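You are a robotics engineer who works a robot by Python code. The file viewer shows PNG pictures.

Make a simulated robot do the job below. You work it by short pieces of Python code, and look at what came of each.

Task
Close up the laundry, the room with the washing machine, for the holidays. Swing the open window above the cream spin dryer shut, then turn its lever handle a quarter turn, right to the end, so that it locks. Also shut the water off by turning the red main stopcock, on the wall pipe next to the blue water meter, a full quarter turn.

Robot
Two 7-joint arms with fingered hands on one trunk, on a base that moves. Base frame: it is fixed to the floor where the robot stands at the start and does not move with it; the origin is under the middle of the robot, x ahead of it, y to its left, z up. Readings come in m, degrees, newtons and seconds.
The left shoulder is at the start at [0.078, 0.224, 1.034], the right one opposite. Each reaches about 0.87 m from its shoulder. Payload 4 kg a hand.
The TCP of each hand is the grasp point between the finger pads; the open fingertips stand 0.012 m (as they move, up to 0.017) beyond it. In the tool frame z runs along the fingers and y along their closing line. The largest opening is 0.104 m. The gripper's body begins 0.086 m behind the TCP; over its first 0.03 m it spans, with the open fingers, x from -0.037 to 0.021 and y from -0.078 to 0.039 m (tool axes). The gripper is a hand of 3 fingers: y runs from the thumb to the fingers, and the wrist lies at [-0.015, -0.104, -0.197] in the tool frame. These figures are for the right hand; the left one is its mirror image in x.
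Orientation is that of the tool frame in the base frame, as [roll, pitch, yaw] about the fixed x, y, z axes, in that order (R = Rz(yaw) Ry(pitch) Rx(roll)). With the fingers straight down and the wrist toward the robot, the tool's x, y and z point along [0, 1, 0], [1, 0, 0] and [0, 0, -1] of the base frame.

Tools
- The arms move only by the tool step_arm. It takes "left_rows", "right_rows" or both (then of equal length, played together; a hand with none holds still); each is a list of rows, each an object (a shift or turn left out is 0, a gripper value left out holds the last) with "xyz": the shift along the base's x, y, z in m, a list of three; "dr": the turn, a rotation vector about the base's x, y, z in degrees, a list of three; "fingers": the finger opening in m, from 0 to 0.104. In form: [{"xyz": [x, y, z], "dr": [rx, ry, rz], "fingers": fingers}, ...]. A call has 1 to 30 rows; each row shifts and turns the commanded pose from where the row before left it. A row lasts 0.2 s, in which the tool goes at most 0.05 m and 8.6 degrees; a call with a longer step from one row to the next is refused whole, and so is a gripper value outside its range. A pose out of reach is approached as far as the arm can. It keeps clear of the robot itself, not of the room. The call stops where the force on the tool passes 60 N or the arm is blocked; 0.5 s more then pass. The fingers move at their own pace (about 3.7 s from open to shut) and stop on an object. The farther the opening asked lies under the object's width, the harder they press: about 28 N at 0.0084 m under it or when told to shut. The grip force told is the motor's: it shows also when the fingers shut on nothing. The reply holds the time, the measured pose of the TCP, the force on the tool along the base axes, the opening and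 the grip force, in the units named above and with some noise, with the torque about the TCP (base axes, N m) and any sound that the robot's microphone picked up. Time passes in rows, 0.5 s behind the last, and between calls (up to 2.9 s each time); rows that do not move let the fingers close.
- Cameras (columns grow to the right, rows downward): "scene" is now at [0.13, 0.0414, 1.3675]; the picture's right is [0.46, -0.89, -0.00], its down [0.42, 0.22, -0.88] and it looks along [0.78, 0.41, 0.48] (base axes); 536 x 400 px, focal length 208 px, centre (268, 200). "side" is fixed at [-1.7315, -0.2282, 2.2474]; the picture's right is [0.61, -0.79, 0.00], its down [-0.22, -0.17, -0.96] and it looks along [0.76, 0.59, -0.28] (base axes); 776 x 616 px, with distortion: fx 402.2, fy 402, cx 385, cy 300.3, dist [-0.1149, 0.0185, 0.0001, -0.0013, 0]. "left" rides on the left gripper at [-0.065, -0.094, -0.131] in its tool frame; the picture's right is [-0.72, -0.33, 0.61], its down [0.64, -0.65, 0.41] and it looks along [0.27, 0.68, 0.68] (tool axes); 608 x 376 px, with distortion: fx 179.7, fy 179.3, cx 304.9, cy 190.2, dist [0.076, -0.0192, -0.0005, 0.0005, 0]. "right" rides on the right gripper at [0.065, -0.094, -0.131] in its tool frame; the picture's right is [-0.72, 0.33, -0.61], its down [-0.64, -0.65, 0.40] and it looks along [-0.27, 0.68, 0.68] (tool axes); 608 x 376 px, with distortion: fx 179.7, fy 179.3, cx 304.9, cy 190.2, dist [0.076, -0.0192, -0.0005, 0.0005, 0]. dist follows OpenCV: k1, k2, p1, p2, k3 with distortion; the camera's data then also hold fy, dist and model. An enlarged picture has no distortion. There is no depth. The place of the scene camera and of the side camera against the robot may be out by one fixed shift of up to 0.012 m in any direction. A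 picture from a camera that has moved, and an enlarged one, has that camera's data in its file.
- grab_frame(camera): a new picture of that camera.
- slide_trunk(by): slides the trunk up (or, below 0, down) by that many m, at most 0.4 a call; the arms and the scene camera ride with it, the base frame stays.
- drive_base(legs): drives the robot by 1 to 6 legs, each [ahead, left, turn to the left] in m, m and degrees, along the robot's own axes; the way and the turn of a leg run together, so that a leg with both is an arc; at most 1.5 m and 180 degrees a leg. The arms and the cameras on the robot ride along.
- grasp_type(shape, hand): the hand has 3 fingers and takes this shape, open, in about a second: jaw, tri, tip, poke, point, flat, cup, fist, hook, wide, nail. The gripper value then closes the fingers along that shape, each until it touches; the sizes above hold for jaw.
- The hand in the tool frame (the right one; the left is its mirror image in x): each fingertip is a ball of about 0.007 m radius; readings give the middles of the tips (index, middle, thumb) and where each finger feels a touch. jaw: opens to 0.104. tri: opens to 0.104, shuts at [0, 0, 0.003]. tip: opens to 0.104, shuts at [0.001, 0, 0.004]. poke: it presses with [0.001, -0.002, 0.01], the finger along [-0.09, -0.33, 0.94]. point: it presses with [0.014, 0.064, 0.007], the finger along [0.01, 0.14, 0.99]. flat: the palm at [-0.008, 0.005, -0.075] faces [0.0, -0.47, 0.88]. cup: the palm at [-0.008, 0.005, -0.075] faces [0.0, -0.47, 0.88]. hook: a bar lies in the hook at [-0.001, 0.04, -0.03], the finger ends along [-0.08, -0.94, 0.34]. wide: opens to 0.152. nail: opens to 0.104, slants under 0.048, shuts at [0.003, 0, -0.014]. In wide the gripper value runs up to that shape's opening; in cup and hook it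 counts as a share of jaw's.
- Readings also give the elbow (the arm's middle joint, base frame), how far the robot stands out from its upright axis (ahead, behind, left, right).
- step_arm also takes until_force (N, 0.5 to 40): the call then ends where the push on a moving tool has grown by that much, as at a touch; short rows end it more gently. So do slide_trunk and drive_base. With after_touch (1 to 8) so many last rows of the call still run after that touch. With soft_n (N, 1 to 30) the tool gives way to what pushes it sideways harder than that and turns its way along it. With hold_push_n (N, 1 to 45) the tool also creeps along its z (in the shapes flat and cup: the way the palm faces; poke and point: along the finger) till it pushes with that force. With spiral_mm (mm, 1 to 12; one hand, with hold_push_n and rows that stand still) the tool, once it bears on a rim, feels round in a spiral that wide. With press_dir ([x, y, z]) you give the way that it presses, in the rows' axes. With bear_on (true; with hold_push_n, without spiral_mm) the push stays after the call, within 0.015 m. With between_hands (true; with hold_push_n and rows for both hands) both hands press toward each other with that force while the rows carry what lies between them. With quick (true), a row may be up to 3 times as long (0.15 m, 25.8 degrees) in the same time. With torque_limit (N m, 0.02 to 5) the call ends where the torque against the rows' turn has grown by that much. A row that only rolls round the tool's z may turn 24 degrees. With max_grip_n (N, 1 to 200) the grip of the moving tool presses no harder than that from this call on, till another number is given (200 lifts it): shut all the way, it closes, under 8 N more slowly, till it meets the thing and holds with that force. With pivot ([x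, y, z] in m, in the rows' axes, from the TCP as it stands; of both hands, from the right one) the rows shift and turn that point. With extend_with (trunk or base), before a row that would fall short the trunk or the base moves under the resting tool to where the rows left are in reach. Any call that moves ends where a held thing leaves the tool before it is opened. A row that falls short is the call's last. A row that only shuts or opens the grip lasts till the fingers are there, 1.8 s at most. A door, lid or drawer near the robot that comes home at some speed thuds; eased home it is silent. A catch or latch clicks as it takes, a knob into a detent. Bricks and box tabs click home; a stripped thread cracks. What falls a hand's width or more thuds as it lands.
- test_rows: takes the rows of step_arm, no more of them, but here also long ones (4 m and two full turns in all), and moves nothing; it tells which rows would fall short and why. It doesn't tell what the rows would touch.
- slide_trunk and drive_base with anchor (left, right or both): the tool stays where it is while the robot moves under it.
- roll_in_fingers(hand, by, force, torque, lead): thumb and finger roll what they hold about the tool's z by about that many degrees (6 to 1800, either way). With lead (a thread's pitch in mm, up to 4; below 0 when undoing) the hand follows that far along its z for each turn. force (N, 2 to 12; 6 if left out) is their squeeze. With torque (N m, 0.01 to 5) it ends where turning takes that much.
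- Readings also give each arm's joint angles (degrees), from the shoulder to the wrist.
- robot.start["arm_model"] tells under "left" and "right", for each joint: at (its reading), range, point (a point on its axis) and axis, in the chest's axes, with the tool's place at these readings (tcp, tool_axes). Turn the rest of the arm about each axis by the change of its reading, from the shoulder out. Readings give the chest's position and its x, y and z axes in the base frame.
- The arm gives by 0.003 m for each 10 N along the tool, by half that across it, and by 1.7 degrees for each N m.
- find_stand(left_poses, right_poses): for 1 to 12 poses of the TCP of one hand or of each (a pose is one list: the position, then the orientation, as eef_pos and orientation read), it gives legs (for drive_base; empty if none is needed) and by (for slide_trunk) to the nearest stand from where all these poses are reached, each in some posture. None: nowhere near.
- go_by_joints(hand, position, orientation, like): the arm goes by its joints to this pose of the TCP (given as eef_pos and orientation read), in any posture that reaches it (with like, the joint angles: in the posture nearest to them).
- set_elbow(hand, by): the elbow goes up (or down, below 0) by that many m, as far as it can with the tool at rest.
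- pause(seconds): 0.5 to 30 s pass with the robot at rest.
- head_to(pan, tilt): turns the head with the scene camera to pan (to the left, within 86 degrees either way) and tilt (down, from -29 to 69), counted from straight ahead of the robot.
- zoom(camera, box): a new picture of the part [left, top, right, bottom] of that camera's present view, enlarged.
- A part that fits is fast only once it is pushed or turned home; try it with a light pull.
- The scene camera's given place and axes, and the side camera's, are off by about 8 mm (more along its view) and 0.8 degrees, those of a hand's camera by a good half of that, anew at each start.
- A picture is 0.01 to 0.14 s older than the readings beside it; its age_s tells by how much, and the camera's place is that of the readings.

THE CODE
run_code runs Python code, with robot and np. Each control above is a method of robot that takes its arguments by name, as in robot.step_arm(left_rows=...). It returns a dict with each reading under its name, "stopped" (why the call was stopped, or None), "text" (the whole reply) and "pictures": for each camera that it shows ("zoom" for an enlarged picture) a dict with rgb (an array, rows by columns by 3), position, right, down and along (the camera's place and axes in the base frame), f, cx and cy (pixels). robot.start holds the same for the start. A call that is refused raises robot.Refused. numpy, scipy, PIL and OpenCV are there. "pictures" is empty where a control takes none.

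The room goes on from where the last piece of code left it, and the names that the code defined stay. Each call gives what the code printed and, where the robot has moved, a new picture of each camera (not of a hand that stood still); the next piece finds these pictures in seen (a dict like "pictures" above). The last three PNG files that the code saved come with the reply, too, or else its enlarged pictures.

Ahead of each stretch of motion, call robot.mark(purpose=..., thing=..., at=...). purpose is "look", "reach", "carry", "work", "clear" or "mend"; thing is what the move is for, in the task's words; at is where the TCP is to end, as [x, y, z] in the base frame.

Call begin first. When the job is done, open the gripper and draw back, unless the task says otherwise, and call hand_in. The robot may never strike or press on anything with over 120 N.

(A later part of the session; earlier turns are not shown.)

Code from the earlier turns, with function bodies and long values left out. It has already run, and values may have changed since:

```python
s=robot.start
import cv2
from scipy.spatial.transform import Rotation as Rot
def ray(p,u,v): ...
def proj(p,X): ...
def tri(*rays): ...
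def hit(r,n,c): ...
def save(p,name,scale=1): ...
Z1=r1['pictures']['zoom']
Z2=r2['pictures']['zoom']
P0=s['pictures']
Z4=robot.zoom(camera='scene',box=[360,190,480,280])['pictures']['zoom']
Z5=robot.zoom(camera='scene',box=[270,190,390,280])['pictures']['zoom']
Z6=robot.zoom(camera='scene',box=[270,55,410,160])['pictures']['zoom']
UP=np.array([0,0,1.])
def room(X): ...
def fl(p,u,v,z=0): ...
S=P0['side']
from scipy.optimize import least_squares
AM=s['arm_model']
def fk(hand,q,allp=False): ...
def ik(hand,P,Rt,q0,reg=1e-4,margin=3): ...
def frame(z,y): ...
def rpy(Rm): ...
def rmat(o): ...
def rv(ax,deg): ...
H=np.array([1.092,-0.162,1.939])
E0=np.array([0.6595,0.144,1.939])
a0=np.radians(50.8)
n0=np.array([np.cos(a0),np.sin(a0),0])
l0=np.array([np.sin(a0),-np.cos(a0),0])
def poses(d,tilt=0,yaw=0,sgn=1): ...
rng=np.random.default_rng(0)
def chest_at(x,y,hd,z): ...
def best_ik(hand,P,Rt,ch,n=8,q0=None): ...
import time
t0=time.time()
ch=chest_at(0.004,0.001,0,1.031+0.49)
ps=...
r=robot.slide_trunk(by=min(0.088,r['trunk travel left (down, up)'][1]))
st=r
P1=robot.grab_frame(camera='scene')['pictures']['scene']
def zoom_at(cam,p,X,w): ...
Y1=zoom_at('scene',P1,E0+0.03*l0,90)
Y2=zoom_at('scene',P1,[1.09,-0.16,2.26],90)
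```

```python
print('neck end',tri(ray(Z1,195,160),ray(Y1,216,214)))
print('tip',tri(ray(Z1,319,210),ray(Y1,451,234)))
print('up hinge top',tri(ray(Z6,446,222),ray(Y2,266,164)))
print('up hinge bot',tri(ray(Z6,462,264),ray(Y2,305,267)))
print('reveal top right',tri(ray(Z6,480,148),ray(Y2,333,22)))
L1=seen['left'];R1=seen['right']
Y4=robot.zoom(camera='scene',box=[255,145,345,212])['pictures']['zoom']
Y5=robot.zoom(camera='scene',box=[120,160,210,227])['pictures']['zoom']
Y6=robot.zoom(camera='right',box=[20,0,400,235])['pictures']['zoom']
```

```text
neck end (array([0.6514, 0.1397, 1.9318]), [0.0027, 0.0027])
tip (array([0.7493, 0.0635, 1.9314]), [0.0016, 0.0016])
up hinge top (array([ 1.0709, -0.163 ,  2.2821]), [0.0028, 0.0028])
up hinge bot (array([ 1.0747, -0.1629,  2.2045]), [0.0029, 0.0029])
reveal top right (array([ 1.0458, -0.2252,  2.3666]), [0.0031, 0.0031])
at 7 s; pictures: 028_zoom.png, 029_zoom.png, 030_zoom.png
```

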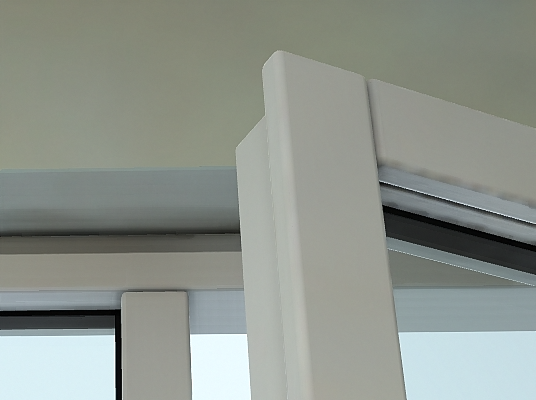

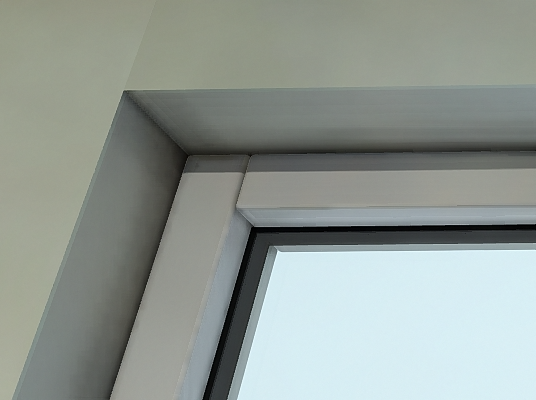

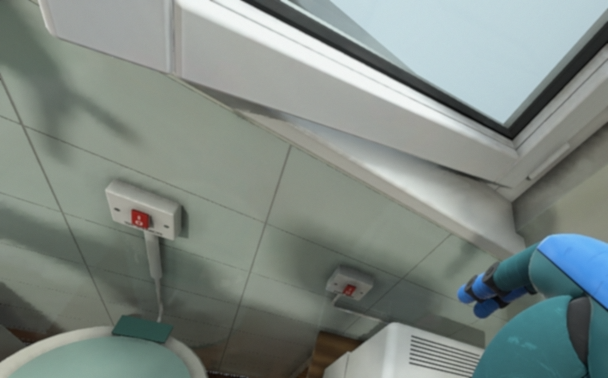

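```python
CAMS=['scene','side','right','left']
SIG={'scene':(0.008,0.8),'side':(0.010,0.8),'right':(0.004,0.45),'left':(0.004,0.45)}
def corr(p,e):
    A=np.c_[p['right'],p['down'],p['along']]
    A2=A@Rot.from_rotvec(np.radians(e[3:6])).as_matrix()
    q=dict(p);q['position']=p['position']+A@e[:3];q['right'],q['down'],q['along']=A2.T
    return q
names=['hx','hy','wall','sash','zc','hh','zh1','zh2','W','ds','sE','dE','Ll','dL','ra','rb1','rb2','rz','ma','mb1','mb2','mz','sj','db']
x0=dict(hx=1.09,hy=-0.162,wall=26.5,sash=50.8,zc=1.938,hh=0.395,zh1=0.28,zh2=0.36,W=0.55,ds=0,sE=0.525,dE=-0.05,Ll=0.125,dL=0.004,ra=-0.06,rb1=-0.04,rb2=1.16,rz=2.37,ma=0.02,mb1=0.545,mb2=0.59,mz=2.32,sj=0.49,db=-0.01)
def model(m):
    Hh=np.array([m['hx'],m['hy'],m['zc']]);w=np.radians(m['wall']);a=np.radians(m['sash'])
    n=np.array([np.cos(w),np.sin(w),0]);t=np.array([-np.sin(w),np.cos(w),0])
    ns=np.array([np.cos(a),np.sin(a),0]);ts=np.array([-np.sin(a),np.cos(a),0])
    z=lambda v:(v-m['zc'])*UP
    return dict(uht=Hh+m['zh2']*UP,uhb=Hh+m['zh1']*UP,lht=Hh-m['zh1']*UP,lhb=Hh-m['zh2']*UP,
      stf=Hh+m['W']*ts+m['ds']*ns+m['hh']*UP,sbf=Hh+m['W']*ts+m['ds']*ns-m['hh']*UP,
      stj=Hh+m['sj']*ts+m['ds']*ns+m['hh']*UP,sbj=Hh+m['sj']*ts+m['ds']*ns-m['hh']*UP,
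      neck=Hh+m['sE']*ts+m['dE']*ns,base=Hh+m['sE']*ts+m['db']*ns,tip=Hh+(m['sE']-m['Ll'])*ts+(m['dE']+m['dL'])*ns,
      rtr=Hh+m['ra']*n+m['rb1']*t+z(m['rz']),rtl=Hh+m['ra']*n+m['rb2']*t+z(m['rz']),
      mtr=Hh+m['ma']*n+m['mb1']*t+z(m['mz']),mtl=Hh+m['ma']*n+m['mb2']*t+z(m['mz']))
OBS=[('neck','scene',Z1,195,160,2),('neck','scene',Y1,216,214,2),('neck','side',Z2,255,341,1.5),
('tip','scene',Z1,319,210,2),('tip','scene',Y1,451,234,2),('tip','side',Z2,318,338,1.5),
('base','scene',Z1,173,190,4),('base','scene',Y1,168,224,4),
('uht','scene',Z6,446,223,2),('uht','scene',Y2,266,164,3),('uht','side',Z2,530,123,2),
('uhb','scene',Z6,462,264,2),('uhb','scene',Y2,305,267,3),('uhb','side',Z2,521,170,2),
('lht','scene',Z4,314,169,2),('lht','side',Z2,458,475,2),('lhb','scene',Z4,348,262,2),('lhb','side',Z2,450,516,2),
('lht','right',Y6,568,147,2),('lhb','right',Y6,529,177,2),
('stf','scene',Z6,95,51,2),('stf','scene',Y4,279,49,3),('stf','side',Z2,257,98,2),
('sbf','scene',Z5,174,228,3),('sbf','side',Z2,192,553,2),('sbf','right',Y6,52,36,3),
('stj','scene',Z6,138,71,2),('stj','scene',Y4,367,77,2),('stj','side',Z2,289,98,1.5),
('sbj','scene',Z5,256,238,3),('sbj','side',Z2,221,551,1.5),('sbj','right',Y6,173,75,3),
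('rtr','scene',Z6,480,148,1.5),('rtr','scene',Y2,333,22,1.5),('rtr','side',Z2,582,73,1.5),
('rtl','scene',P0['scene'],168,100,1),('rtl','scene',Y5,124,90,1.5),('rtl','side',S,474,164,1),
('mtr','scene',Z1,62,121,2),('mtr','scene',Y4,188,291,2),('mtr','side',Z2,192,111,1.5),
('mtl','scene',Z1,23,121,2),('mtl','scene',Y4,121,292,2)]
def solve_win(OBS):
    def f(x):
        m=dict(zip(names,x));pts=model(m);E={c:x[len(names)+6*i:len(names)+6*i+6] for i,c in enumerate(CAMS)}
        res=[(proj(corr(p,E[c]),pts[nm])-[u,v])/sg for nm,c,p,u,v,sg in OBS]
        for c in CAMS: res+= [E[c][:3]/SIG[c][0],E[c][3:]/SIG[c][1]]
        res.append([(m['dL']-0.004)/0.004])
        return np.concatenate(res)
    r=least_squares(f,np.r_[[x0[k] for k in names],np.zeros(24)],x_scale='jac')
    sd=np.sqrt(np.diag(np.linalg.inv(r.jac.T@r.jac)))
    m=dict(zip(names,r.x));E={c:r.x[len(names)+6*i:len(names)+6*i+6] for i,c in enumerate(CAMS)}
    print({k:(round(float(v),4),round(float(d),4)) for k,v,d in zip(names,r.x,sd)});print(E);print('cost',r.cost,len(r.fun))
    for i,o in enumerate(OBS):
        if np.abs(r.fun[2*i:2*i+2]).max()>1.8: print(o[0],o[1],r.fun[2*i:2*i+2])
    return m,E
WM,CE=solve_win(OBS);pts=model(WM);print(pts['neck'],pts['tip'],pts['base'])
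```

```text
{'hx': (1.079, 0.0058), 'hy': (-0.1666, 0.0057), 'wall': (24.7407, 0.3867), 'sash': (49.3889, 1.2781), 'zc': (1.9182, 0.0044), 'hh': (0.3957, 0.0009), 'zh1': (0.2775, 0.0011), 'zh2': (0.3571, 0.0012), 'W': (0.5465, 0.0034), 'ds': (0.0036, 0.0113), 'sE': (0.52, 0.0037), 'dE': (-0.043, 0.0113), 'Ll': (0.1245, 0.002), 'dL': (0.0034, 0.0029), 'ra': (-0.0587, 0.0031), 'rb1': (-0.0361, 0.0024), 'rb2': (1.1617, 0.0039), 'rz': (2.3526, 0.0049), 'ma': (0.0281, 0.0039), 'mb1': (0.5391, 0.0025), 'mb2': (0.5882, 0.0027), 'mz': (2.3019, 0.005), 'sj': (0.487, 0.0033), 'db': (-0.0117, 0.011)}
{'scene': array([-0.0005,  0.0113, -0.0039, -0.4037,  0.3225, -0.7855]), 'side': array([ 0.0017,  0.0062, -0.0026, -0.1975,  0.0078,  0.388 ]), 'right': array([ 0.0021, -0.0017, -0.0027,  0.2542,  0.2985,  0.0743]), 'left': array([0., 0., 0., 0., 0., 0.])}
cost 7.701113601395873 111
[0.6563 0.1392 1.9182] [0.753  0.0607 1.9182] [0.6767 0.163  1.9182]
at 7 s; pictures: none, as the robot has not moved
```

```python
H=np.array([1.079,-0.1666,1.92]);WALL=24.9;SASH=49.4
def nl(a):
    a=np.radians(a);return np.array([np.cos(a),np.sin(a),0]),np.array([np.sin(a),-np.cos(a),0])
n0,l0=nl(SASH);E0=np.array([0.6605,0.144,1.92])
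N,T=nl(WALL);T=-T
def cur(hand,r=None):
    r=r or st
    return np.array(r[hand+'_eef_pos']),rmat(r[hand+'_orientation'])
def to_rows(start,ps,fingers=None):
    rows=[];p0,R0=start
    for i,(p,Rm) in enumerate(ps):
        row={'xyz':[float(v) for v in p-p0],'dr':[float(v) for v in np.degrees(Rot.from_matrix(Rm@R0.T).as_rotvec())]}
        if fingers is not None:
            f=fingers[i] if hasattr(fingers,'__len__') else fingers
            if f is not None: row['fingers']=float(f)
        rows.append(row);p0,R0=p,Rm
    return rows
def poses(d,tilt=0,yaw=0):
    G=E0+d*l0
    Rg=rv(l0,tilt)@rv(UP,yaw)@frame(n0,UP)
    out=[(G-0.08*Rg[:,2],Rg),(G,Rg)]
    for sw in (8,16,20,25):
        Q=rv(UP,-sw);out.append((H+Q@(G-H),Q@Rg))
    E=H+Q@(E0-H);n=Q@n0;Gc,Rc=out[-1]
    for tt in (15,30,45,60,75,95):
        W=rv(n,tt);out.append((E+W@(Gc-E),W@Rc))
    return out
ch=chest_at(0.003,0.001,0,1.520)
for tilt,yaw in ((0,0),(0,-8),(0,-15),(-10,-5),(-10,-12),(-20,-10),(10,-8)):
    ps=poses(0.065,tilt,yaw);q=np.array([100,30,-45,72,-20,-66,60.]);qs=[];es=[]
    for p,r in ps:
        q,e=ik('left',p-ch[0],r,q);qs.append(q);es.append(e)
    qs=np.array(qs)
    print(tilt,yaw,'elbow',np.round(qs[:,3]),'q6',np.round(qs[:,5]),round(max(es),4))
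    print('   ',robot.test_rows(left_rows=to_rows(cur('left'),ps))['text'])
```

```text
0 0 elbow [55. 50. 53. 47. 40. 14. 36. 45. 50. 51. 48. 40.] q6 [-93. -85. -74. -59. -50. -33. -32. -26. -19.  -9.   3.  21.] 0.0001
    left hand would fall short: row 1, 2, 3, 4, 5, 6 (row 1: the arm would meet the other arm; short by 0.103 m and 18.0 degrees; another posture of the arm reaches the last pose; with extend_with the robot looks for a place from which the rows are in reach)
left fingertips at the last pose, as now bent (base frame): [[0.853, 0.244, 1.847], [0.855, 0.243, 1.864], [0.804, 0.35, 1.863]]
0 -8 elbow [69. 60. 62. 55. 47. 29. 39. 45. 46. 44. 39. 23.] q6 [-92. -82. -70. -54. -44. -29. -24. -18.  -9.   2.  15.  37.] 0.0
    left hand would fall short: row 1, 2, 3 (row 1: the arm would meet the other arm; short by 0.055 m and 9.0 degrees; another posture of the arm reaches the last pose; with extend_with the robot looks for a place from which the rows are in reach)
left fingertips at the last pose, as now bent (base frame): [[0.852, 0.244, 1.846], [0.856, 0.243, 1.863], [0.804, 0.35, 1.863]]
0 -15 elbow [78. 68. 67. 59. 51. 33. 39. 42. 41. 36. 24. 11.] q6 [-89. -78. -65. -48. -38. -22. -17. -10.   1.  14.  30.  48.] 0.0128
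    left hand would fall short: row 12 (row 12: the arm is stretched; short by 0.015 m and 14.0 degrees; no clear posture reaches the last pose from here; it does with the base 0.1 m ahead and 0.0 to the left; it does with the tool turned by [12.0, -27.0, -3.0] degrees about the base axes; with extend_with the robot looks for a place from which the rows are in reach)
left fingertips at the last pose, as now bent (base frame): [[0.851, 0.244, 1.846], [0.857, 0.244, 1.862], [0.804, 0.35, 1.862]]
-10 -5 elbow [54. 50. 54. 48. 41. 20. 33. 40. 43. 44. 43. 37.] q6 [-94. -86. -74. -58. -48. -30. -30. -29. -27. -28. -33. -43.] 0.0
    left hand would fall short: row 1 (row 1: the arm would meet the other arm; short by 0.018 m and 3.0 degrees; another posture of the arm reaches the last pose; with extend_with the robot looks for a place from which the rows are in reach)
left fingertips at the last pose, as now bent (base frame): [[0.861, 0.25, 1.847], [0.864, 0.249, 1.863], [0.795, 0.345, 1.863]]
-10 -12 elbow [66. 59. 61. 54. 47. 28. 35. 38. 39. 37. 32. 11.] q6 [-93. -84. -71. -54. -44. -27. -26. -25. -26. -32. -39. -48.] 0.0008
    every row is in reach
left fingertips at the last pose, as now bent (base frame): [[0.861, 0.249, 1.846], [0.865, 0.25, 1.863], [0.795, 0.345, 1.862]]
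-20 -10 elbow [50. 48. 52. 45. 37. 11. 14. 23. 27. 28. 26. 20.] q6 [-94. -87. -75. -59. -48. -27. -28. -33. -37. -41. -45. -50.] 0.0045
    left hand would fall short: row 6, 7 (row 6: the arm is stretched; short by 0.008 m and 1.0 degrees; another posture of the arm reaches the last pose; with extend_with the robot looks for a place from which the rows are in reach)
left fingertips at the last pose, as now bent (base frame): [[0.868, 0.256, 1.847], [0.872, 0.257, 1.863], [0.787, 0.339, 1.862]]
10 -8 elbow [75. 64. 63. 54. 46. 23. 38. 44. 45. 42. 34. 11.] q6 [-89. -78. -66. -52. -44. -33. -25. -15.  -0.  16.  31.  51.] 0.0079
    left hand would fall short: row 1, 2, 3, 12 (row 1: the arm would meet the other arm; short by 0.066 m and 12.0 degrees; no clear posture reaches the last pose from here; it does with the base 0.1 m ahead and 0.0 to the left; it does with the tool turned by [9.0, -21.0, 19.0] degrees about the base axes; with extend_with the robot looks for a place from which the rows are in reach)
left fingertips at the last pose, as now bent (base frame): [[0.843, 0.24, 1.846], [0.847, 0.239, 1.863], [0.814, 0.353, 1.863]]
at 7 s; pictures: scene, side
```

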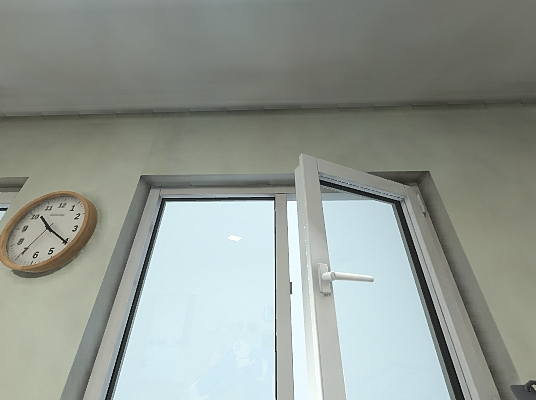

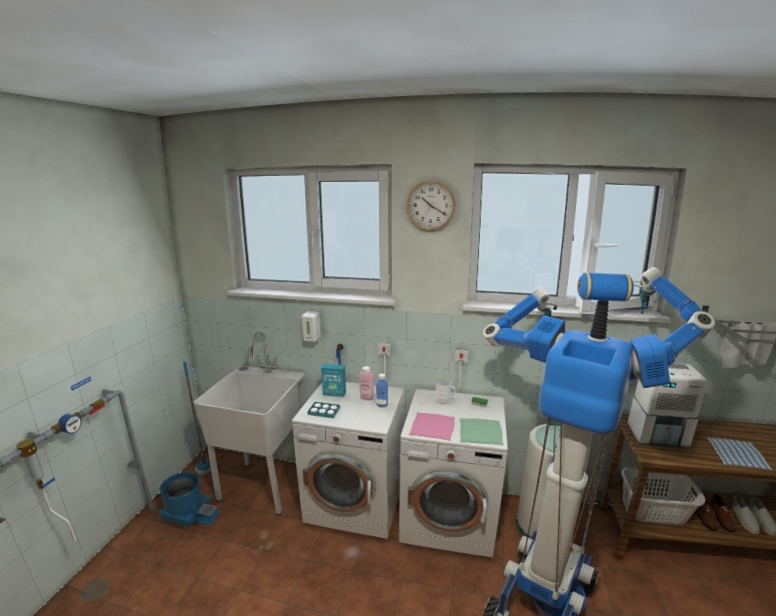

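```python
def ease(n,ramp=0.25):
    u=(np.arange(n)+0.5)/n;w=np.minimum(1,np.minimum(u,1-u)/ramp)*0.75+0.25
    return np.cumsum(w)/w.sum()
def path(a,b,n,ctrl=None,ramp=0.25):
    (p0,R0),(p1,R1)=a,b;w=Rot.from_matrix(R1@R0.T).as_rotvec()
    c=(p0+p1)/2 if ctrl is None else np.array(ctrl,float)
    return [((1-u)**2*p0+2*u*(1-u)*c+u*u*p1,Rot.from_rotvec(w*u).as_matrix()@R0) for u in ease(n,ramp)]
def mx(rows): return max(np.linalg.norm(r['xyz']) for r in rows),max(np.linalg.norm(r['dr']) for r in rows)
def show(r,h):
    print('stopped:',r['stopped'],'t',r['time'])
    for k in ('eef_pos','orientation','contact_force','moment','finger_gap','finger_force','joint angles','elbow','fingertips'): print(' ',k,r[h+'_'+k])
    base=set(s.keys())
    for k in r:
        if k not in base: print(' *',k,r[k])
    print('  chest',r['chest position'],r['robot x, y, heading'])
ps=poses(0.068,-5,-8)
pre=(ps[1][0]-0.07*ps[1][1][:,2],ps[1][1])
lp=path(cur('left'),pre,18,ctrl=[0.48,0.13,1.80])
rp=path(cur('right'),(np.array([0.40,-0.30,1.46]),cur('right')[1]),12)
lrows=to_rows(cur('left'),lp,0.06);rrows=to_rows(cur('right'),rp)+[{'xyz':[0,0,0],'dr':[0,0,0]}]*6
print(mx(lrows),mx(rrows),pre[0])
edge=pts['stf']
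for p,Rm in lp:
    f=p+Rm@np.array([0,0.07,0.01]);print(p,'edge',round(np.linalg.norm((f-edge)[:2]),3),'plane',round((edge-f)@n0,3))
more=to_rows(pre,ps[1:])
print(robot.test_rows(left_rows=lrows+more,right_rows=rrows+[{'xyz':[0,0,0]}]*len(more))['text'])
```

```text
(np.float64(0.047682262223972684), np.float64(6.354144597842079)) (np.float64(0.03093111261837628), np.float64(0.0)) [0.6598 0.0537 1.926 ]
[0.4557 0.3278 1.4815] edge 0.196 plane -0.013
[0.4579 0.314  1.5036] edge 0.186 plane -0.005
[0.4613 0.2961 1.5325] edge 0.173 plane 0.005
[0.4665 0.2745 1.5673] edge 0.158 plane 0.017
[0.4741 0.2497 1.6073] edge 0.141 plane 0.029
[0.483  0.2261 1.6454] edge 0.125 plane 0.041
[0.4934 0.2038 1.6816] edge 0.112 plane 0.052
[0.5053 0.1826 1.7158] edge 0.101 plane 0.061
[0.5186 0.1627 1.7481] edge 0.093 plane 0.07
[0.5333 0.144  1.7785] edge 0.087 plane 0.077
[0.5494 0.1265 1.8069] edge 0.086 plane 0.083
[0.567  0.1102 1.8334] edge 0.088 plane 0.088
[0.586  0.0951 1.858 ] edge 0.093 plane 0.091
[0.6065 0.0813 1.8807] edge 0.101 plane 0.094
[0.6246 0.0706 1.8981] edge 0.109 plane 0.094
[0.6399 0.0628 1.911 ] edge 0.117 plane 0.094
[0.6517 0.0572 1.9202] edge 0.123 plane 0.094
[0.6598 0.0537 1.926 ] edge 0.127 plane 0.093
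every row is in reach
left fingertips at the last pose, as now bent (base frame): [[0.856, 0.247, 1.844], [0.86, 0.246, 1.86], [0.799, 0.348, 1.86]]
right fingertips at the last pose, as now bent (base frame): [[0.457, -0.295, 1.458], [0.458, -0.312, 1.457], [0.34, -0.301, 1.459]]
at 7 s; pictures: scene, side
```

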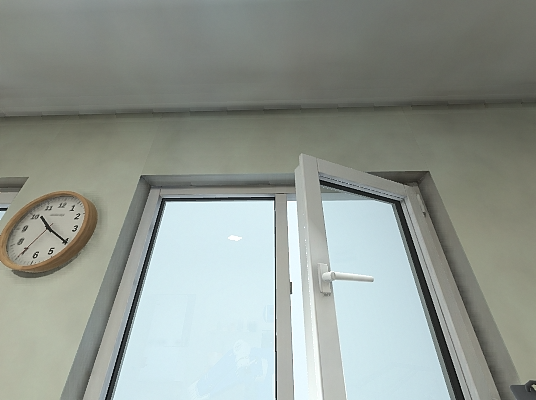

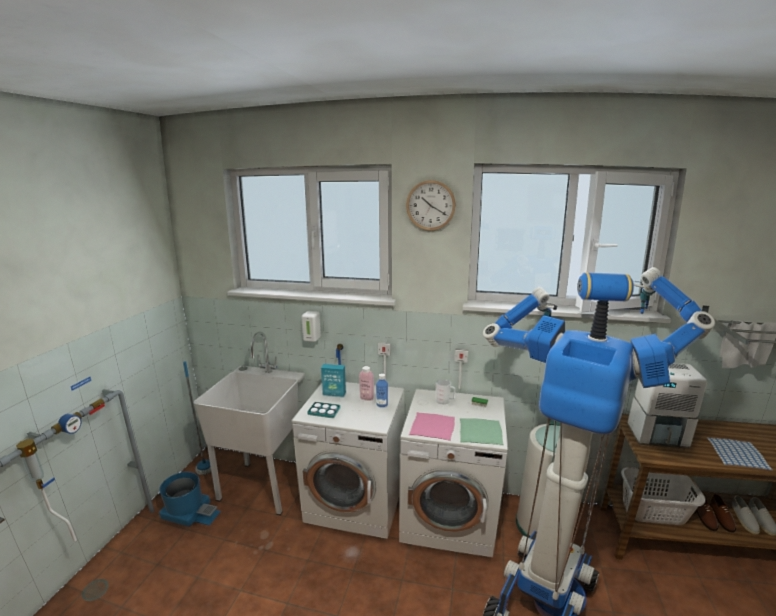

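```python
robot.mark(purpose='reach',thing='window lever handle',at=[float(v) for v in pre[0]])
st=robot.step_arm(left_rows=lrows,right_rows=rrows)
show(st,'left');print(st['right_eef_pos'],st['right_elbow'],st['stands out'],st['right_joint angles'])
L2=robot.grab_frame(camera='left')['pictures']['left']
P2=robot.grab_frame(camera='scene')['pictures']['scene']
X1=zoom_at('left',L2,E0+0.05*l0,200)
X2=zoom_at('scene',P2,E0+0.05*l0,110)
for k in ('neck','tip','base'): print(k,proj(X1,pts[k]))
```

```text
stopped: None t 11.8
  eef_pos [0.6581, 0.0524, 1.9275]
  orientation [94.6, 0.6, 131.9]
  contact_force [-0.7, 0.2, 0.2]
  moment [0.02, -0.01, -0.02]
  finger_gap 0.0587
  finger_force 0.0
  joint angles [132.3, 30.3, -91.4, 64.3, 10.4, -96.1, 76.1]
  elbow [0.3224, 0.1928, 1.7703]
  fingertips [[-0.0065, 0.0376, 0.0048], [0.0108, 0.0369, 0.0044], [-0.0002, -0.0376, 0.0027]]
 * left joints allow a turn about the tool's z of [120.0, -30.0]
 * right joints allow a turn about the tool's z of [20.0, -20.0]
  chest [0.0027, -0.0022, 1.5202] [0.0054, -0.0003, 0.0]
[0.399, -0.3014, 1.4615] [0.036, -0.5053, 1.6682] [0.678, 0.343, 0.314, 0.591] [66.3, 123.3, -46.3, 143.6, -84.3, 59.2, -129.7]
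neck [202.8539 259.6969]
tip [476.989   89.7126]
base [238.9624 265.6665]
at 12 s; pictures: scene, right, left, side, 044_zoom.png, 045_zoom.png
```

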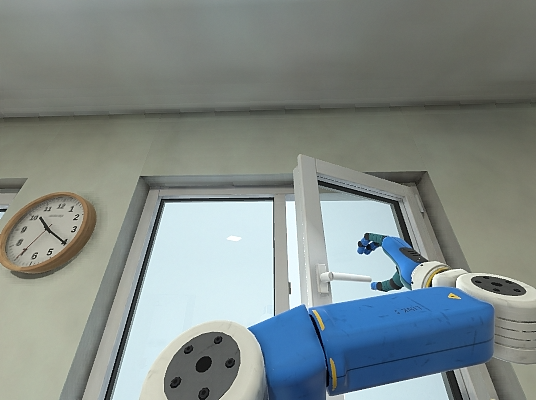

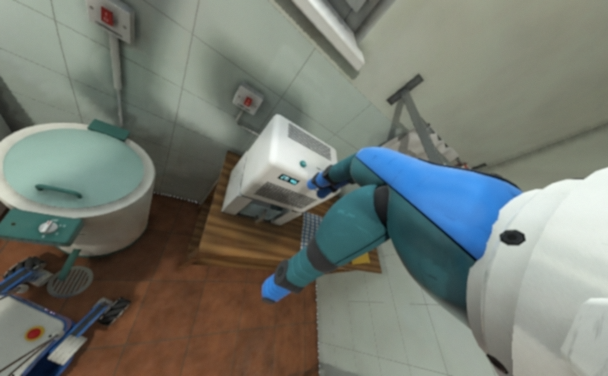

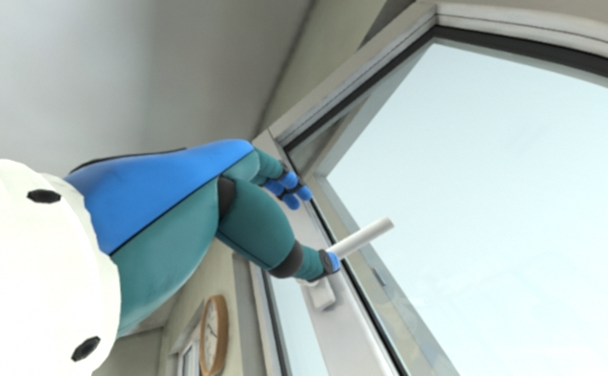

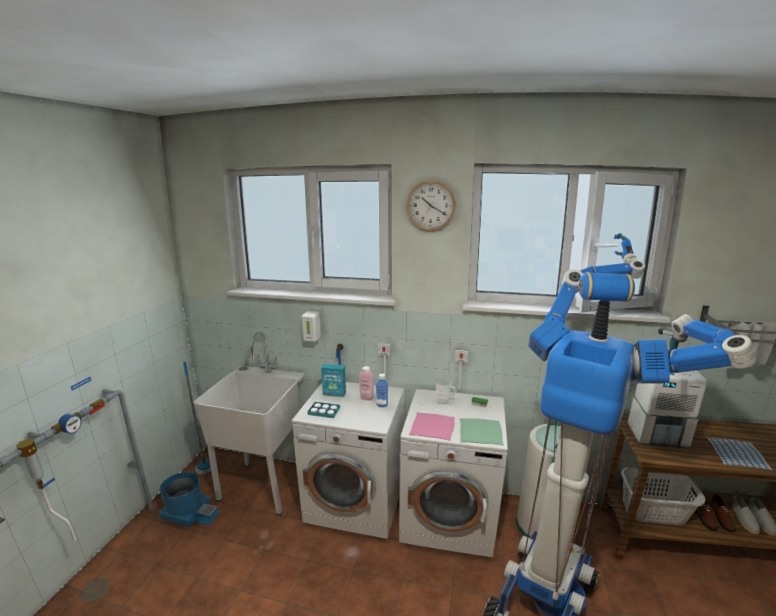

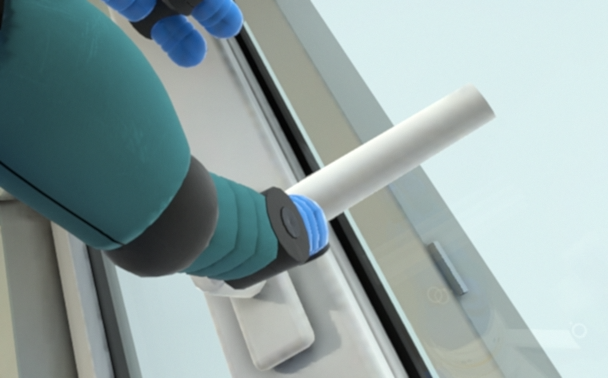

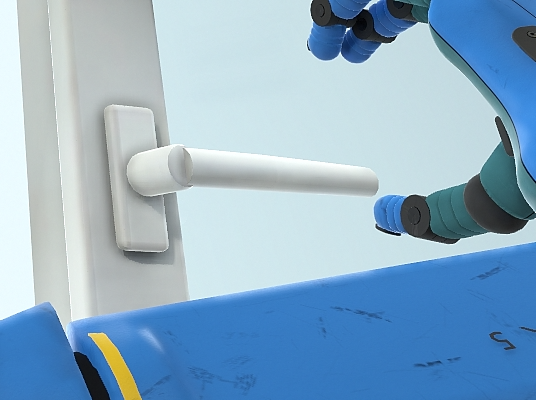

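```python
p,Rm=cur('left');tips=[p+Rm@np.array(t) for t in st['left_fingertips']]
for t in tips: print(proj(corr(X2,CE['scene']),t),proj(X2,t),proj(X1,t))
_model=model
FIX={'thumb':tips[2],'mid':tips[1],'idx':tips[0]}
def model(m):
    d=_model(m);d.update(FIX);return d
OBS2=OBS+[('thumb','scene',X2,390,213,3),('tip','left',X1,482,103,2.5),('neck','scene',X2,180,165,2),('tip','scene',X2,374,182,2)]
WM,CE=solve_win(OBS2);pts=model(WM);print(pts['neck'],pts['tip'],pts['base'])
for t in tips: print(proj(corr(X2,CE['scene']),t))
for k in ('neck','tip','base'): print(k,proj(corr(X1,CE['left']),pts[k]))
# lever axis from the hand camera, on the plane z=zc
for uv in ((482,103),(400,150),(320,196)):
    print(hit(ray(corr(X1,CE['left']),*uv),UP,WM['zc']))
```

```text
[356.2231  56.2013] [370.7088  84.0502] [219.4357  24.8664]
[325.7728  55.1902] [339.8053  83.6571] [184.6369  56.1017]
[395.3729 224.0275] [413.7691 256.847 ] [290.3975 232.7896]
{'hx': (1.0786, 0.0053), 'hy': (-0.1678, 0.0025), 'wall': (24.7347, 0.3763), 'sash': (49.3047, 1.2671), 'zc': (1.9141, 0.0012), 'hh': (0.3957, 0.0009), 'zh1': (0.2775, 0.0011), 'zh2': (0.3572, 0.0012), 'W': (0.5468, 0.0033), 'ds': (0.003, 0.0112), 'sE': (0.5204, 0.0037), 'dE': (-0.0438, 0.0113), 'Ll': (0.1248, 0.0019), 'dL': (0.0033, 0.0029), 'ra': (-0.059, 0.0031), 'rb1': (-0.0358, 0.0024), 'rb2': (1.1621, 0.0038), 'rz': (2.3483, 0.0023), 'ma': (0.0278, 0.0039), 'mb1': (0.5394, 0.0024), 'mb2': (0.5885, 0.0026), 'mz': (2.2975, 0.0026), 'sj': (0.4873, 0.0032), 'db': (-0.0125, 0.0109)}
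{'scene': array([-0.0001,  0.0145, -0.0071, -0.4065,  0.327 , -0.7885]), 'side': array([ 0.0012,  0.0076, -0.0025, -0.2574,  0.0257,  0.415 ]), 'right': array([ 0.0013,  0.    , -0.001 ,  0.0906,  0.2691, -0.0553]), 'left': array([ 0.0007, -0.0017, -0.    ,  0.0745,  0.0322, -0.0403])}
cost 8.986473432351046 119
[0.6555 0.1383 1.9141] [0.7522 0.0595 1.9141] [0.6759 0.162  1.9141]
[352.1071  47.7184]
[321.8206  46.631 ]
[390.5684 213.5058]
neck [202.5024 274.9173]
tip [482.0994 102.7639]
base [239.1557 279.53  ]
[0.7523 0.0597 1.9141]
[0.7242 0.0782 1.9141]
[0.6962 0.0968 1.9141]
at 12 s; pictures: none, as the robot has not moved
```

```python
H=np.array([1.0786,-0.1678,1.9145]);E0=np.array([0.6555,0.1375,1.9145])
G=np.array([0.709,0.092,1.9145]);Rg=ps[1][1]
G=G+0.004*Rg[:,2]
ap=path(cur('left'),(G,Rg),7,ctrl=G-0.04*Rg[:,2])
rows=to_rows(cur('left'),ap,[0.06,0.055,0.05,0.045,0.04,0.04,0.04])+[{'fingers':0.0},{'fingers':0.0}]
robot.mark(purpose='reach',thing='window lever handle',at=[float(v) for v in G])
st=robot.step_arm(left_rows=rows)
show(st,'left');print(G)
L3=robot.grab_frame(camera='left')['pictures']['left']
P3=robot.grab_frame(camera='scene')['pictures']['scene']
X3=zoom_at('left',L3,G,220)
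X4=zoom_at('scene',P3,G,110)
```

```text
stopped: stopped in row 9 (left hand): the held thing left the tool; the commanded pose is now the measured one t 16.8
  eef_pos [0.7106, 0.0946, 1.9145]
  orientation [94.9, 0.8, 131.3]
  contact_force [0.0, -1.3, 0.0]
  moment [-0.02, 0.01, -0.01]
  finger_gap 0.0057
  finger_force 3.2
  joint angles [127.3, 31.9, -91.7, 58.9, 7.2, -88.6, 79.1]
  elbow [0.3385, 0.2086, 1.752]
  fingertips [[-0.0083, 0.0071, 0.0044], [0.0116, 0.0085, 0.0036], [0.0023, -0.0051, 0.0]]
 * left_mean force [0.72, 0.75, -3.38]
 * right_mean force [0.01, 0.14, 0.05]
 * left joints allow a turn about the tool's z of [120.0, -30.0]
 * stopped in row 9 (left hand) the held thing left the tool; the commanded pose is now the measured one
  chest [0.0034, -0.0013, 1.5199] [0.0055, -0.0003, 0.0]
[0.712  0.0946 1.9142]
at 17 s; pictures: scene, left, side, 050_zoom.png, 051_zoom.png
```

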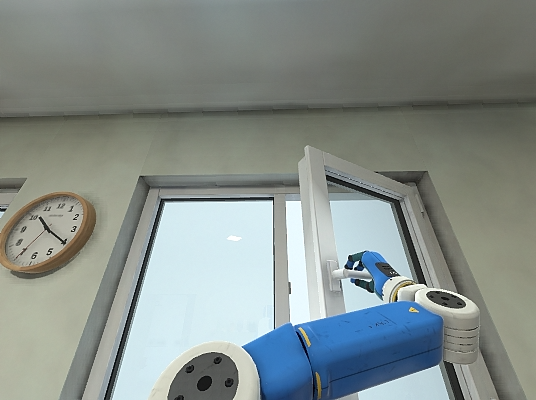

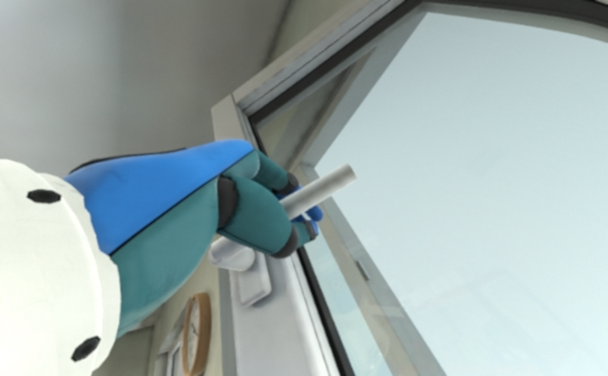

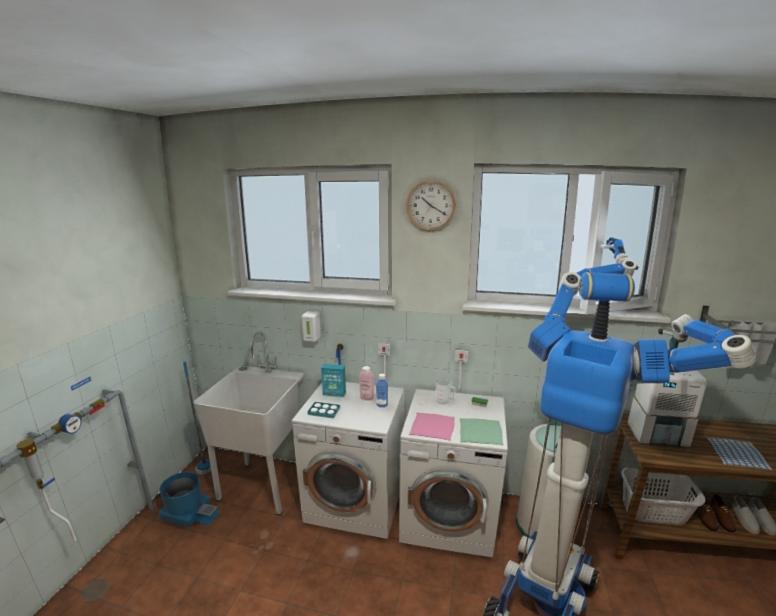

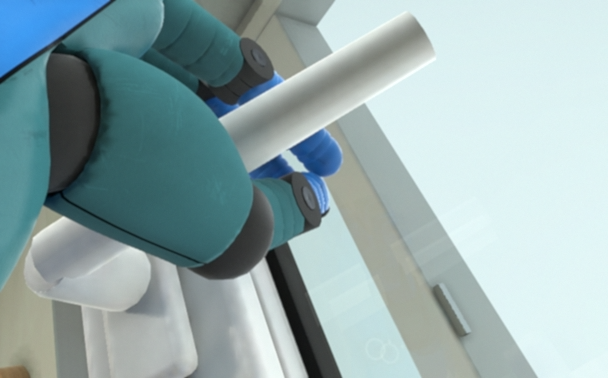

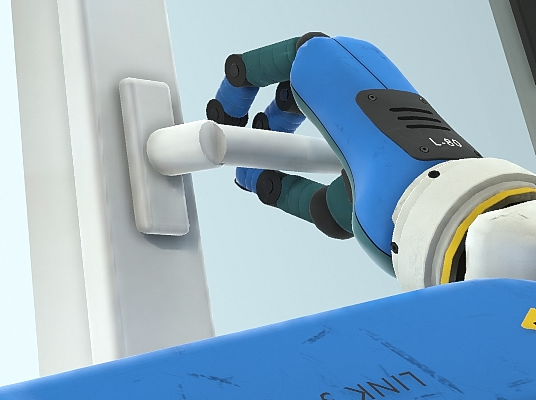

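```python
print(st['text'])
def sash_fit(obs):
    def f(x):
        m=dict(WM);m['sash']=x[0];P=model(m)
        return np.concatenate([proj(corr(p,CE[c]),P[nm])-[u,v] for nm,c,p,u,v in obs])
    r=least_squares(f,[WM['sash']]);m=dict(WM);m['sash']=r.x[0]
    return r.x[0],model(m),r.fun
a,P,res=sash_fit([('neck','scene',X4,212,142),('tip','left',X3,423,37)])
print(a,res,P['neck'],P['tip'])
p,Rm=cur('left')
print('tool frame',Rm.T@(P['neck']-p),Rm.T@(P['tip']-p))
for uv in ((423,37),(300,109),(240,144)):
    Xh=hit(ray(corr(X3,CE['left']),*uv),UP,WM['zc']);print(Xh,Rm.T@(Xh-p))
def overlay(pic,cam,segs,name,sc=2):
    im=cv2.resize(pic['rgb'],None,fx=sc,fy=sc,interpolation=cv2.INTER_CUBIC).copy();pc=corr(pic,CE[cam])
    for a,b in segs:
        ua=proj(pc,a)*sc;ub=proj(pc,b)*sc
        cv2.line(im,tuple(int(v) for v in ua),tuple(int(v) for v in ub),(255,0,0),1)
        for u in (ua,ub): cv2.circle(im,tuple(int(v) for v in u),4,(0,200,0),1)
    save(im,name)
tips=[p+Rm@np.array(t) for t in st['left_fingertips']]
X3b=zoom_at('left',L3,G,220);X4b=zoom_at('scene',P3,G,110)
overlay(X3b,'left',[(P['neck'],P['tip']),(P['neck'],P['base'])]+[(t,t) for t in tips],'o1.png')
overlay(X4b,'scene',[(P['neck'],P['tip']),(P['neck'],P['base'])]+[(t,t) for t in tips],'o2.png')
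```

```text
time: 16.8
left_eef_pos: [0.7106, 0.0946, 1.9145]
left_orientation: [94.9, 0.8, 131.3]
left_contact_force: [0.0, -1.3, 0.0]
left_mean force: [0.72, 0.75, -3.38]
left_moment: [-0.02, 0.01, -0.01]
left_finger_gap: 0.0057
left_finger_force: 3.2
left_shape: jaw
left_fingertips: [[-0.0083, 0.0071, 0.0044], [0.0116, 0.0085, 0.0036], [0.0023, -0.0051, 0.0]]
left_joint angles: [127.3, 31.9, -91.7, 58.9, 7.2, -88.6, 79.1]
left_elbow: [0.3385, 0.2086, 1.752]
right_eef_pos: [0.3991, -0.3015, 1.4614]
right_orientation: [-180.0, 0.0, 90.0]
right_contact_force: [-0.2, 0.1, 0.0]
right_mean force: [0.01, 0.14, 0.05]
right_moment: [0.0, -0.01, 0.03]
right_finger_gap: 0.1034
right_finger_force: 0.1
right_shape: jaw
right_fingertips: [[0.0056, 0.0586, 0.0034], [-0.011, 0.0588, 0.004], [0.0007, -0.0585, 0.0021]]
right_joint angles: [66.3, 123.5, -46.4, 143.7, -84.2, 59.0, -129.8]
right_elbow: [0.0358, -0.5046, 1.6674]
left joints allow a turn about the tool's z of: [120.0, -30.0]
trunk travel left (down, up): [-0.936, 0.004]
robot x, y, heading: [0.0055, -0.0003, 0.0]
stands out: [0.732, 0.343, 0.315, 0.59]
chest position: [0.0034, -0.0013, 1.5199]
chest axes: [[1.0, 0.0, -0.0023], [0.0, 1.0, 0.0017], [0.0023, -0.0017, 1.0]]
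head pan, tilt: [27.5, -28.6]
stopped in row 9 (left hand): the held thing left the tool; the commanded pose is now the measured one
54.31399342598195 [ 4.6382  0.5604 -2.3658  5.2008] [0.6303 0.1002 1.9141] [0.7336 0.0301 1.9141]
tool frame [ 0.0572 -0.0045 -0.0564] [-0.0636 -0.0035 -0.0251]
[0.7336 0.0284 1.9141] [-0.065  -0.0036 -0.0262]
[0.7022 0.048  1.9141] [-0.0294 -0.004  -0.0368]
[0.6866 0.0578 1.9141] [-0.0118 -0.0042 -0.0421]
at 17 s; pictures: o1.png, o2.png
```

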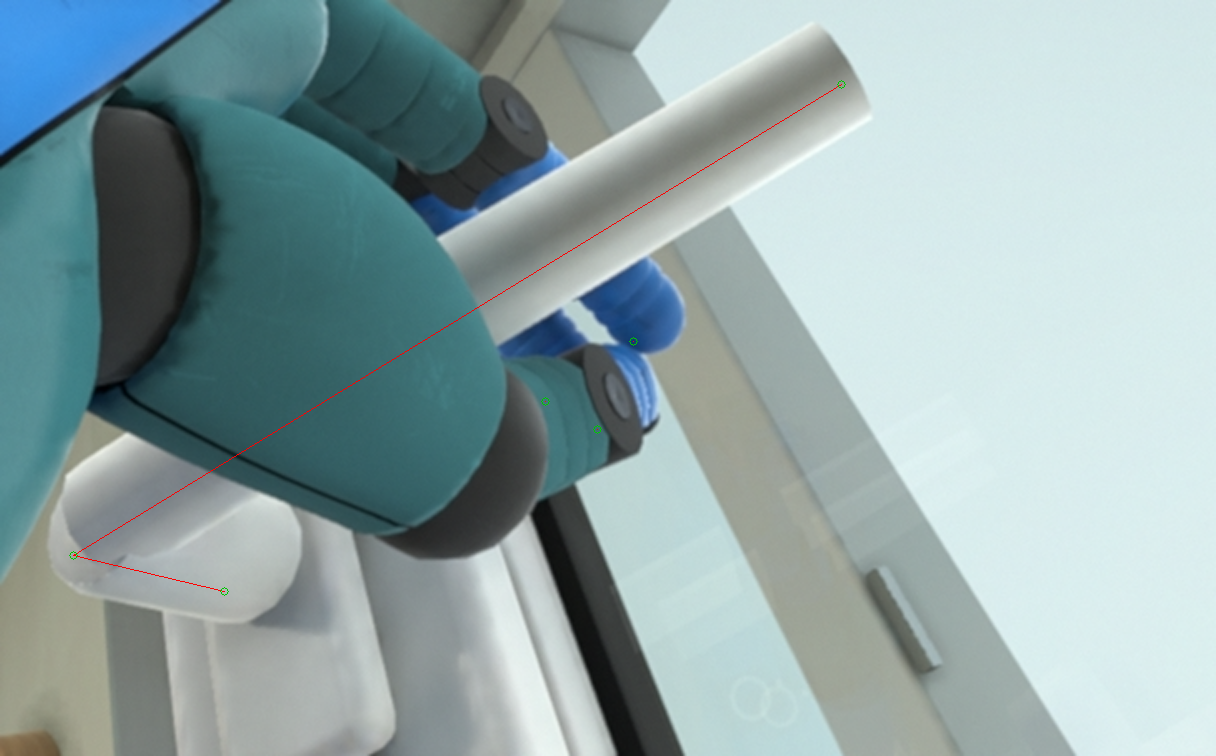

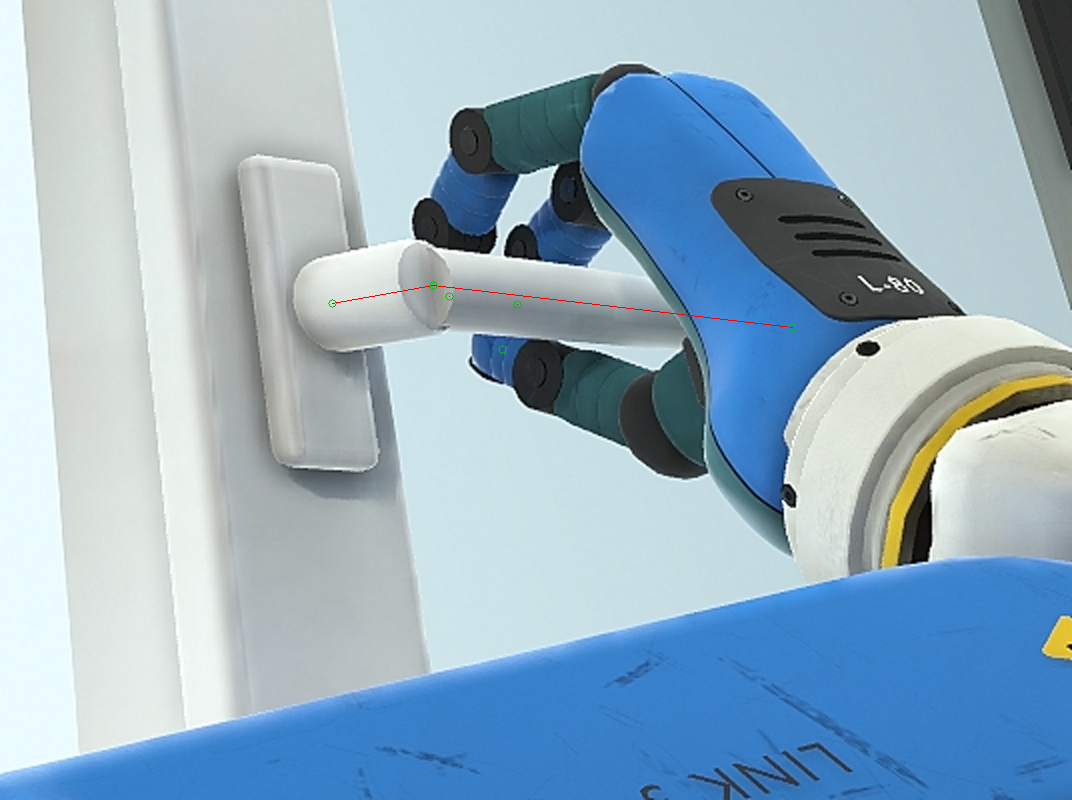

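```python
SASH=54.3;n0,l0=nl(SASH);E0=np.array([0.6303,0.1000,1.915]);H[2]=1.915
ldir=(P['tip']-P['neck']);ldir/=np.linalg.norm(ldir)
Rg=rv(l0,-4)@rv(UP,-8)@frame(n0,UP)
C=E0+0.078*ldir
G=C-0.005*Rg[:,2]
ap=path(cur('left'),(G,Rg),7)
rows=[{'fingers':0.03}]+to_rows(cur('left'),ap,0.03)
robot.mark(purpose='mend',thing='window lever handle',at=[float(v) for v in G])
st=robot.step_arm(left_rows=rows)
show(st,'left');print(G)
L4=robot.grab_frame(camera='left')['pictures']['left']
P4=robot.grab_frame(camera='scene')['pictures']['scene']
X5=zoom_at('left',L4,G,170)
X6=zoom_at('scene',P4,G,90)
for k in ('neck','tip'): print(proj(corr(X5,CE['left']),P[k]),proj(corr(X6,CE['scene']),P[k]))
```

```text
stopped: None t 19.6
  eef_pos [0.6921, 0.0531, 1.915]
  orientation [94.0, 0.7, 136.5]
  contact_force [-0.4, -0.4, 0.2]
  moment [-0.04, -0.02, 0.0]
  finger_gap 0.0265
  finger_force 0.1
  joint angles [128.5, 22.5, -91.7, 49.8, 6.3, -92.9, 75.2]
  elbow [0.3376, 0.1549, 1.7431]
  fingertips [[-0.0056, 0.0226, 0.0034], [0.0108, 0.0219, 0.0034], [0.0002, -0.0229, 0.0049]]
 * left joints allow a turn about the tool's z of [110.0, -20.0]
  chest [0.0033, -0.0031, 1.5199] [0.0054, -0.0003, 0.0]
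[0.6914 0.0526 1.9153]
[ 91.306  353.2665] [ 95.6721 145.49  ]
[464.1747 110.6275] [315.2472 171.387 ]
at 20 s; pictures: scene, left, side, 058_zoom.png, 059_zoom.png
```

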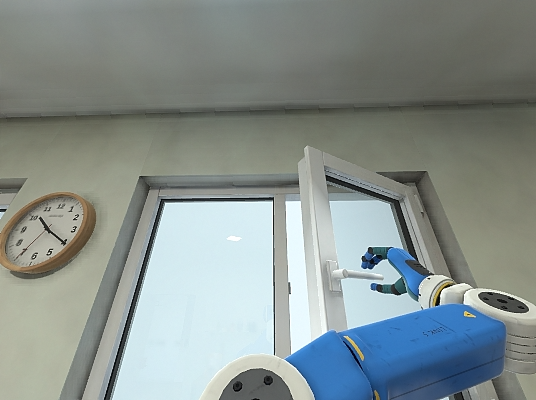

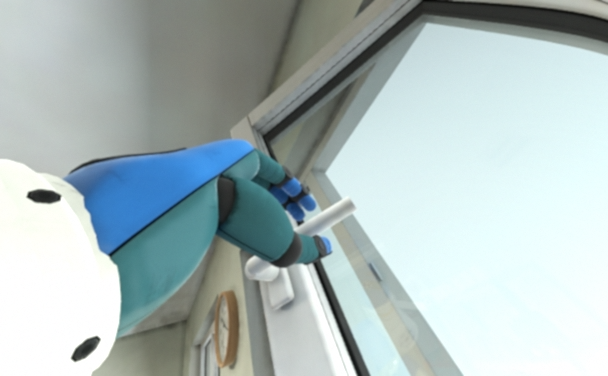

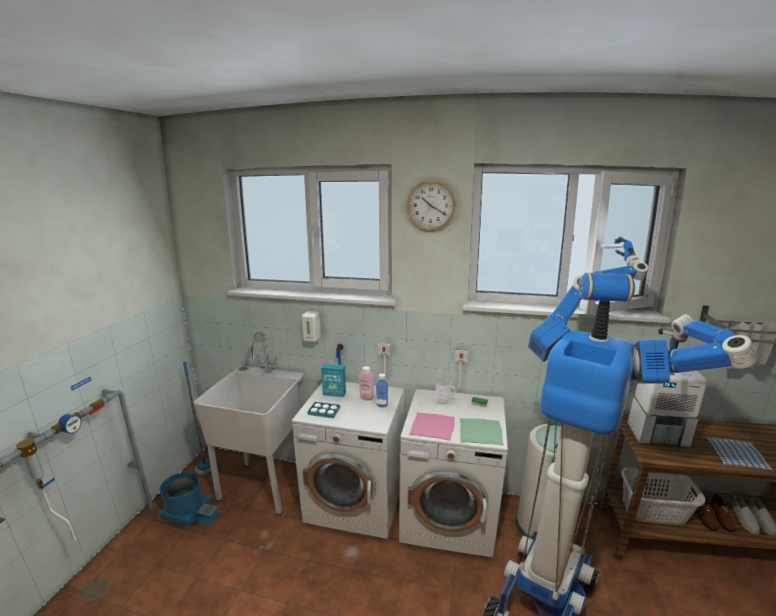

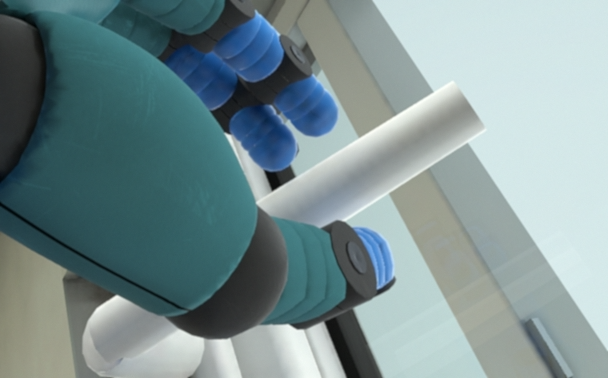

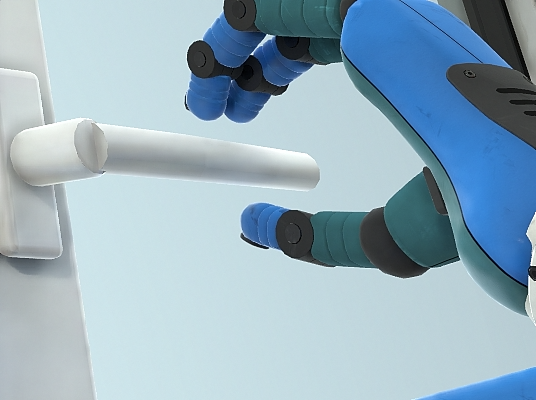

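```python
robot.mark(purpose='reach',thing='window lever handle',at=[float(v) for v in G])
st=robot.step_arm(left_rows=[{'fingers':0.004},{'fingers':0.004}])
show(st,'left')
L5=robot.grab_frame(camera='left')['pictures']['left']
P5=robot.grab_frame(camera='scene')['pictures']['scene']
X7=zoom_at('left',L5,G,170)
X8=zoom_at('scene',P5,G,90)
```

```text
stopped: stopped in row 2 (left hand): the held thing left the tool; the commanded pose is now the measured one t 21.3
  eef_pos [0.6935, 0.0551, 1.9149]
  orientation [94.0, 0.7, 136.3]
  contact_force [0.3, 0.6, -0.7]
  moment [-0.01, 0.02, 0.02]
  finger_gap 0.0081
  finger_force 3.6
  joint angles [128.4, 22.7, -91.7, 49.9, 6.3, -92.8, 75.3]
  elbow [0.3355, 0.1574, 1.7429]
  fingertips [[-0.0065, 0.0074, 0.0033], [0.0109, 0.0091, 0.0036], [0.0004, -0.0058, 0.0006]]
 * left_mean force [-0.3, -0.06, 0.11]
 * right_mean force [0.01, 0.0, -0.23]
 * left joints allow a turn about the tool's z of [110.0, -20.0]
 * stopped in row 2 (left hand) the held thing left the tool; the commanded pose is now the measured one
  chest [0.0036, -0.0011, 1.5204] [0.0054, -0.0003, 0.0]
at 21 s; pictures: scene, left, side, 064_zoom.png, 065_zoom.png
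```

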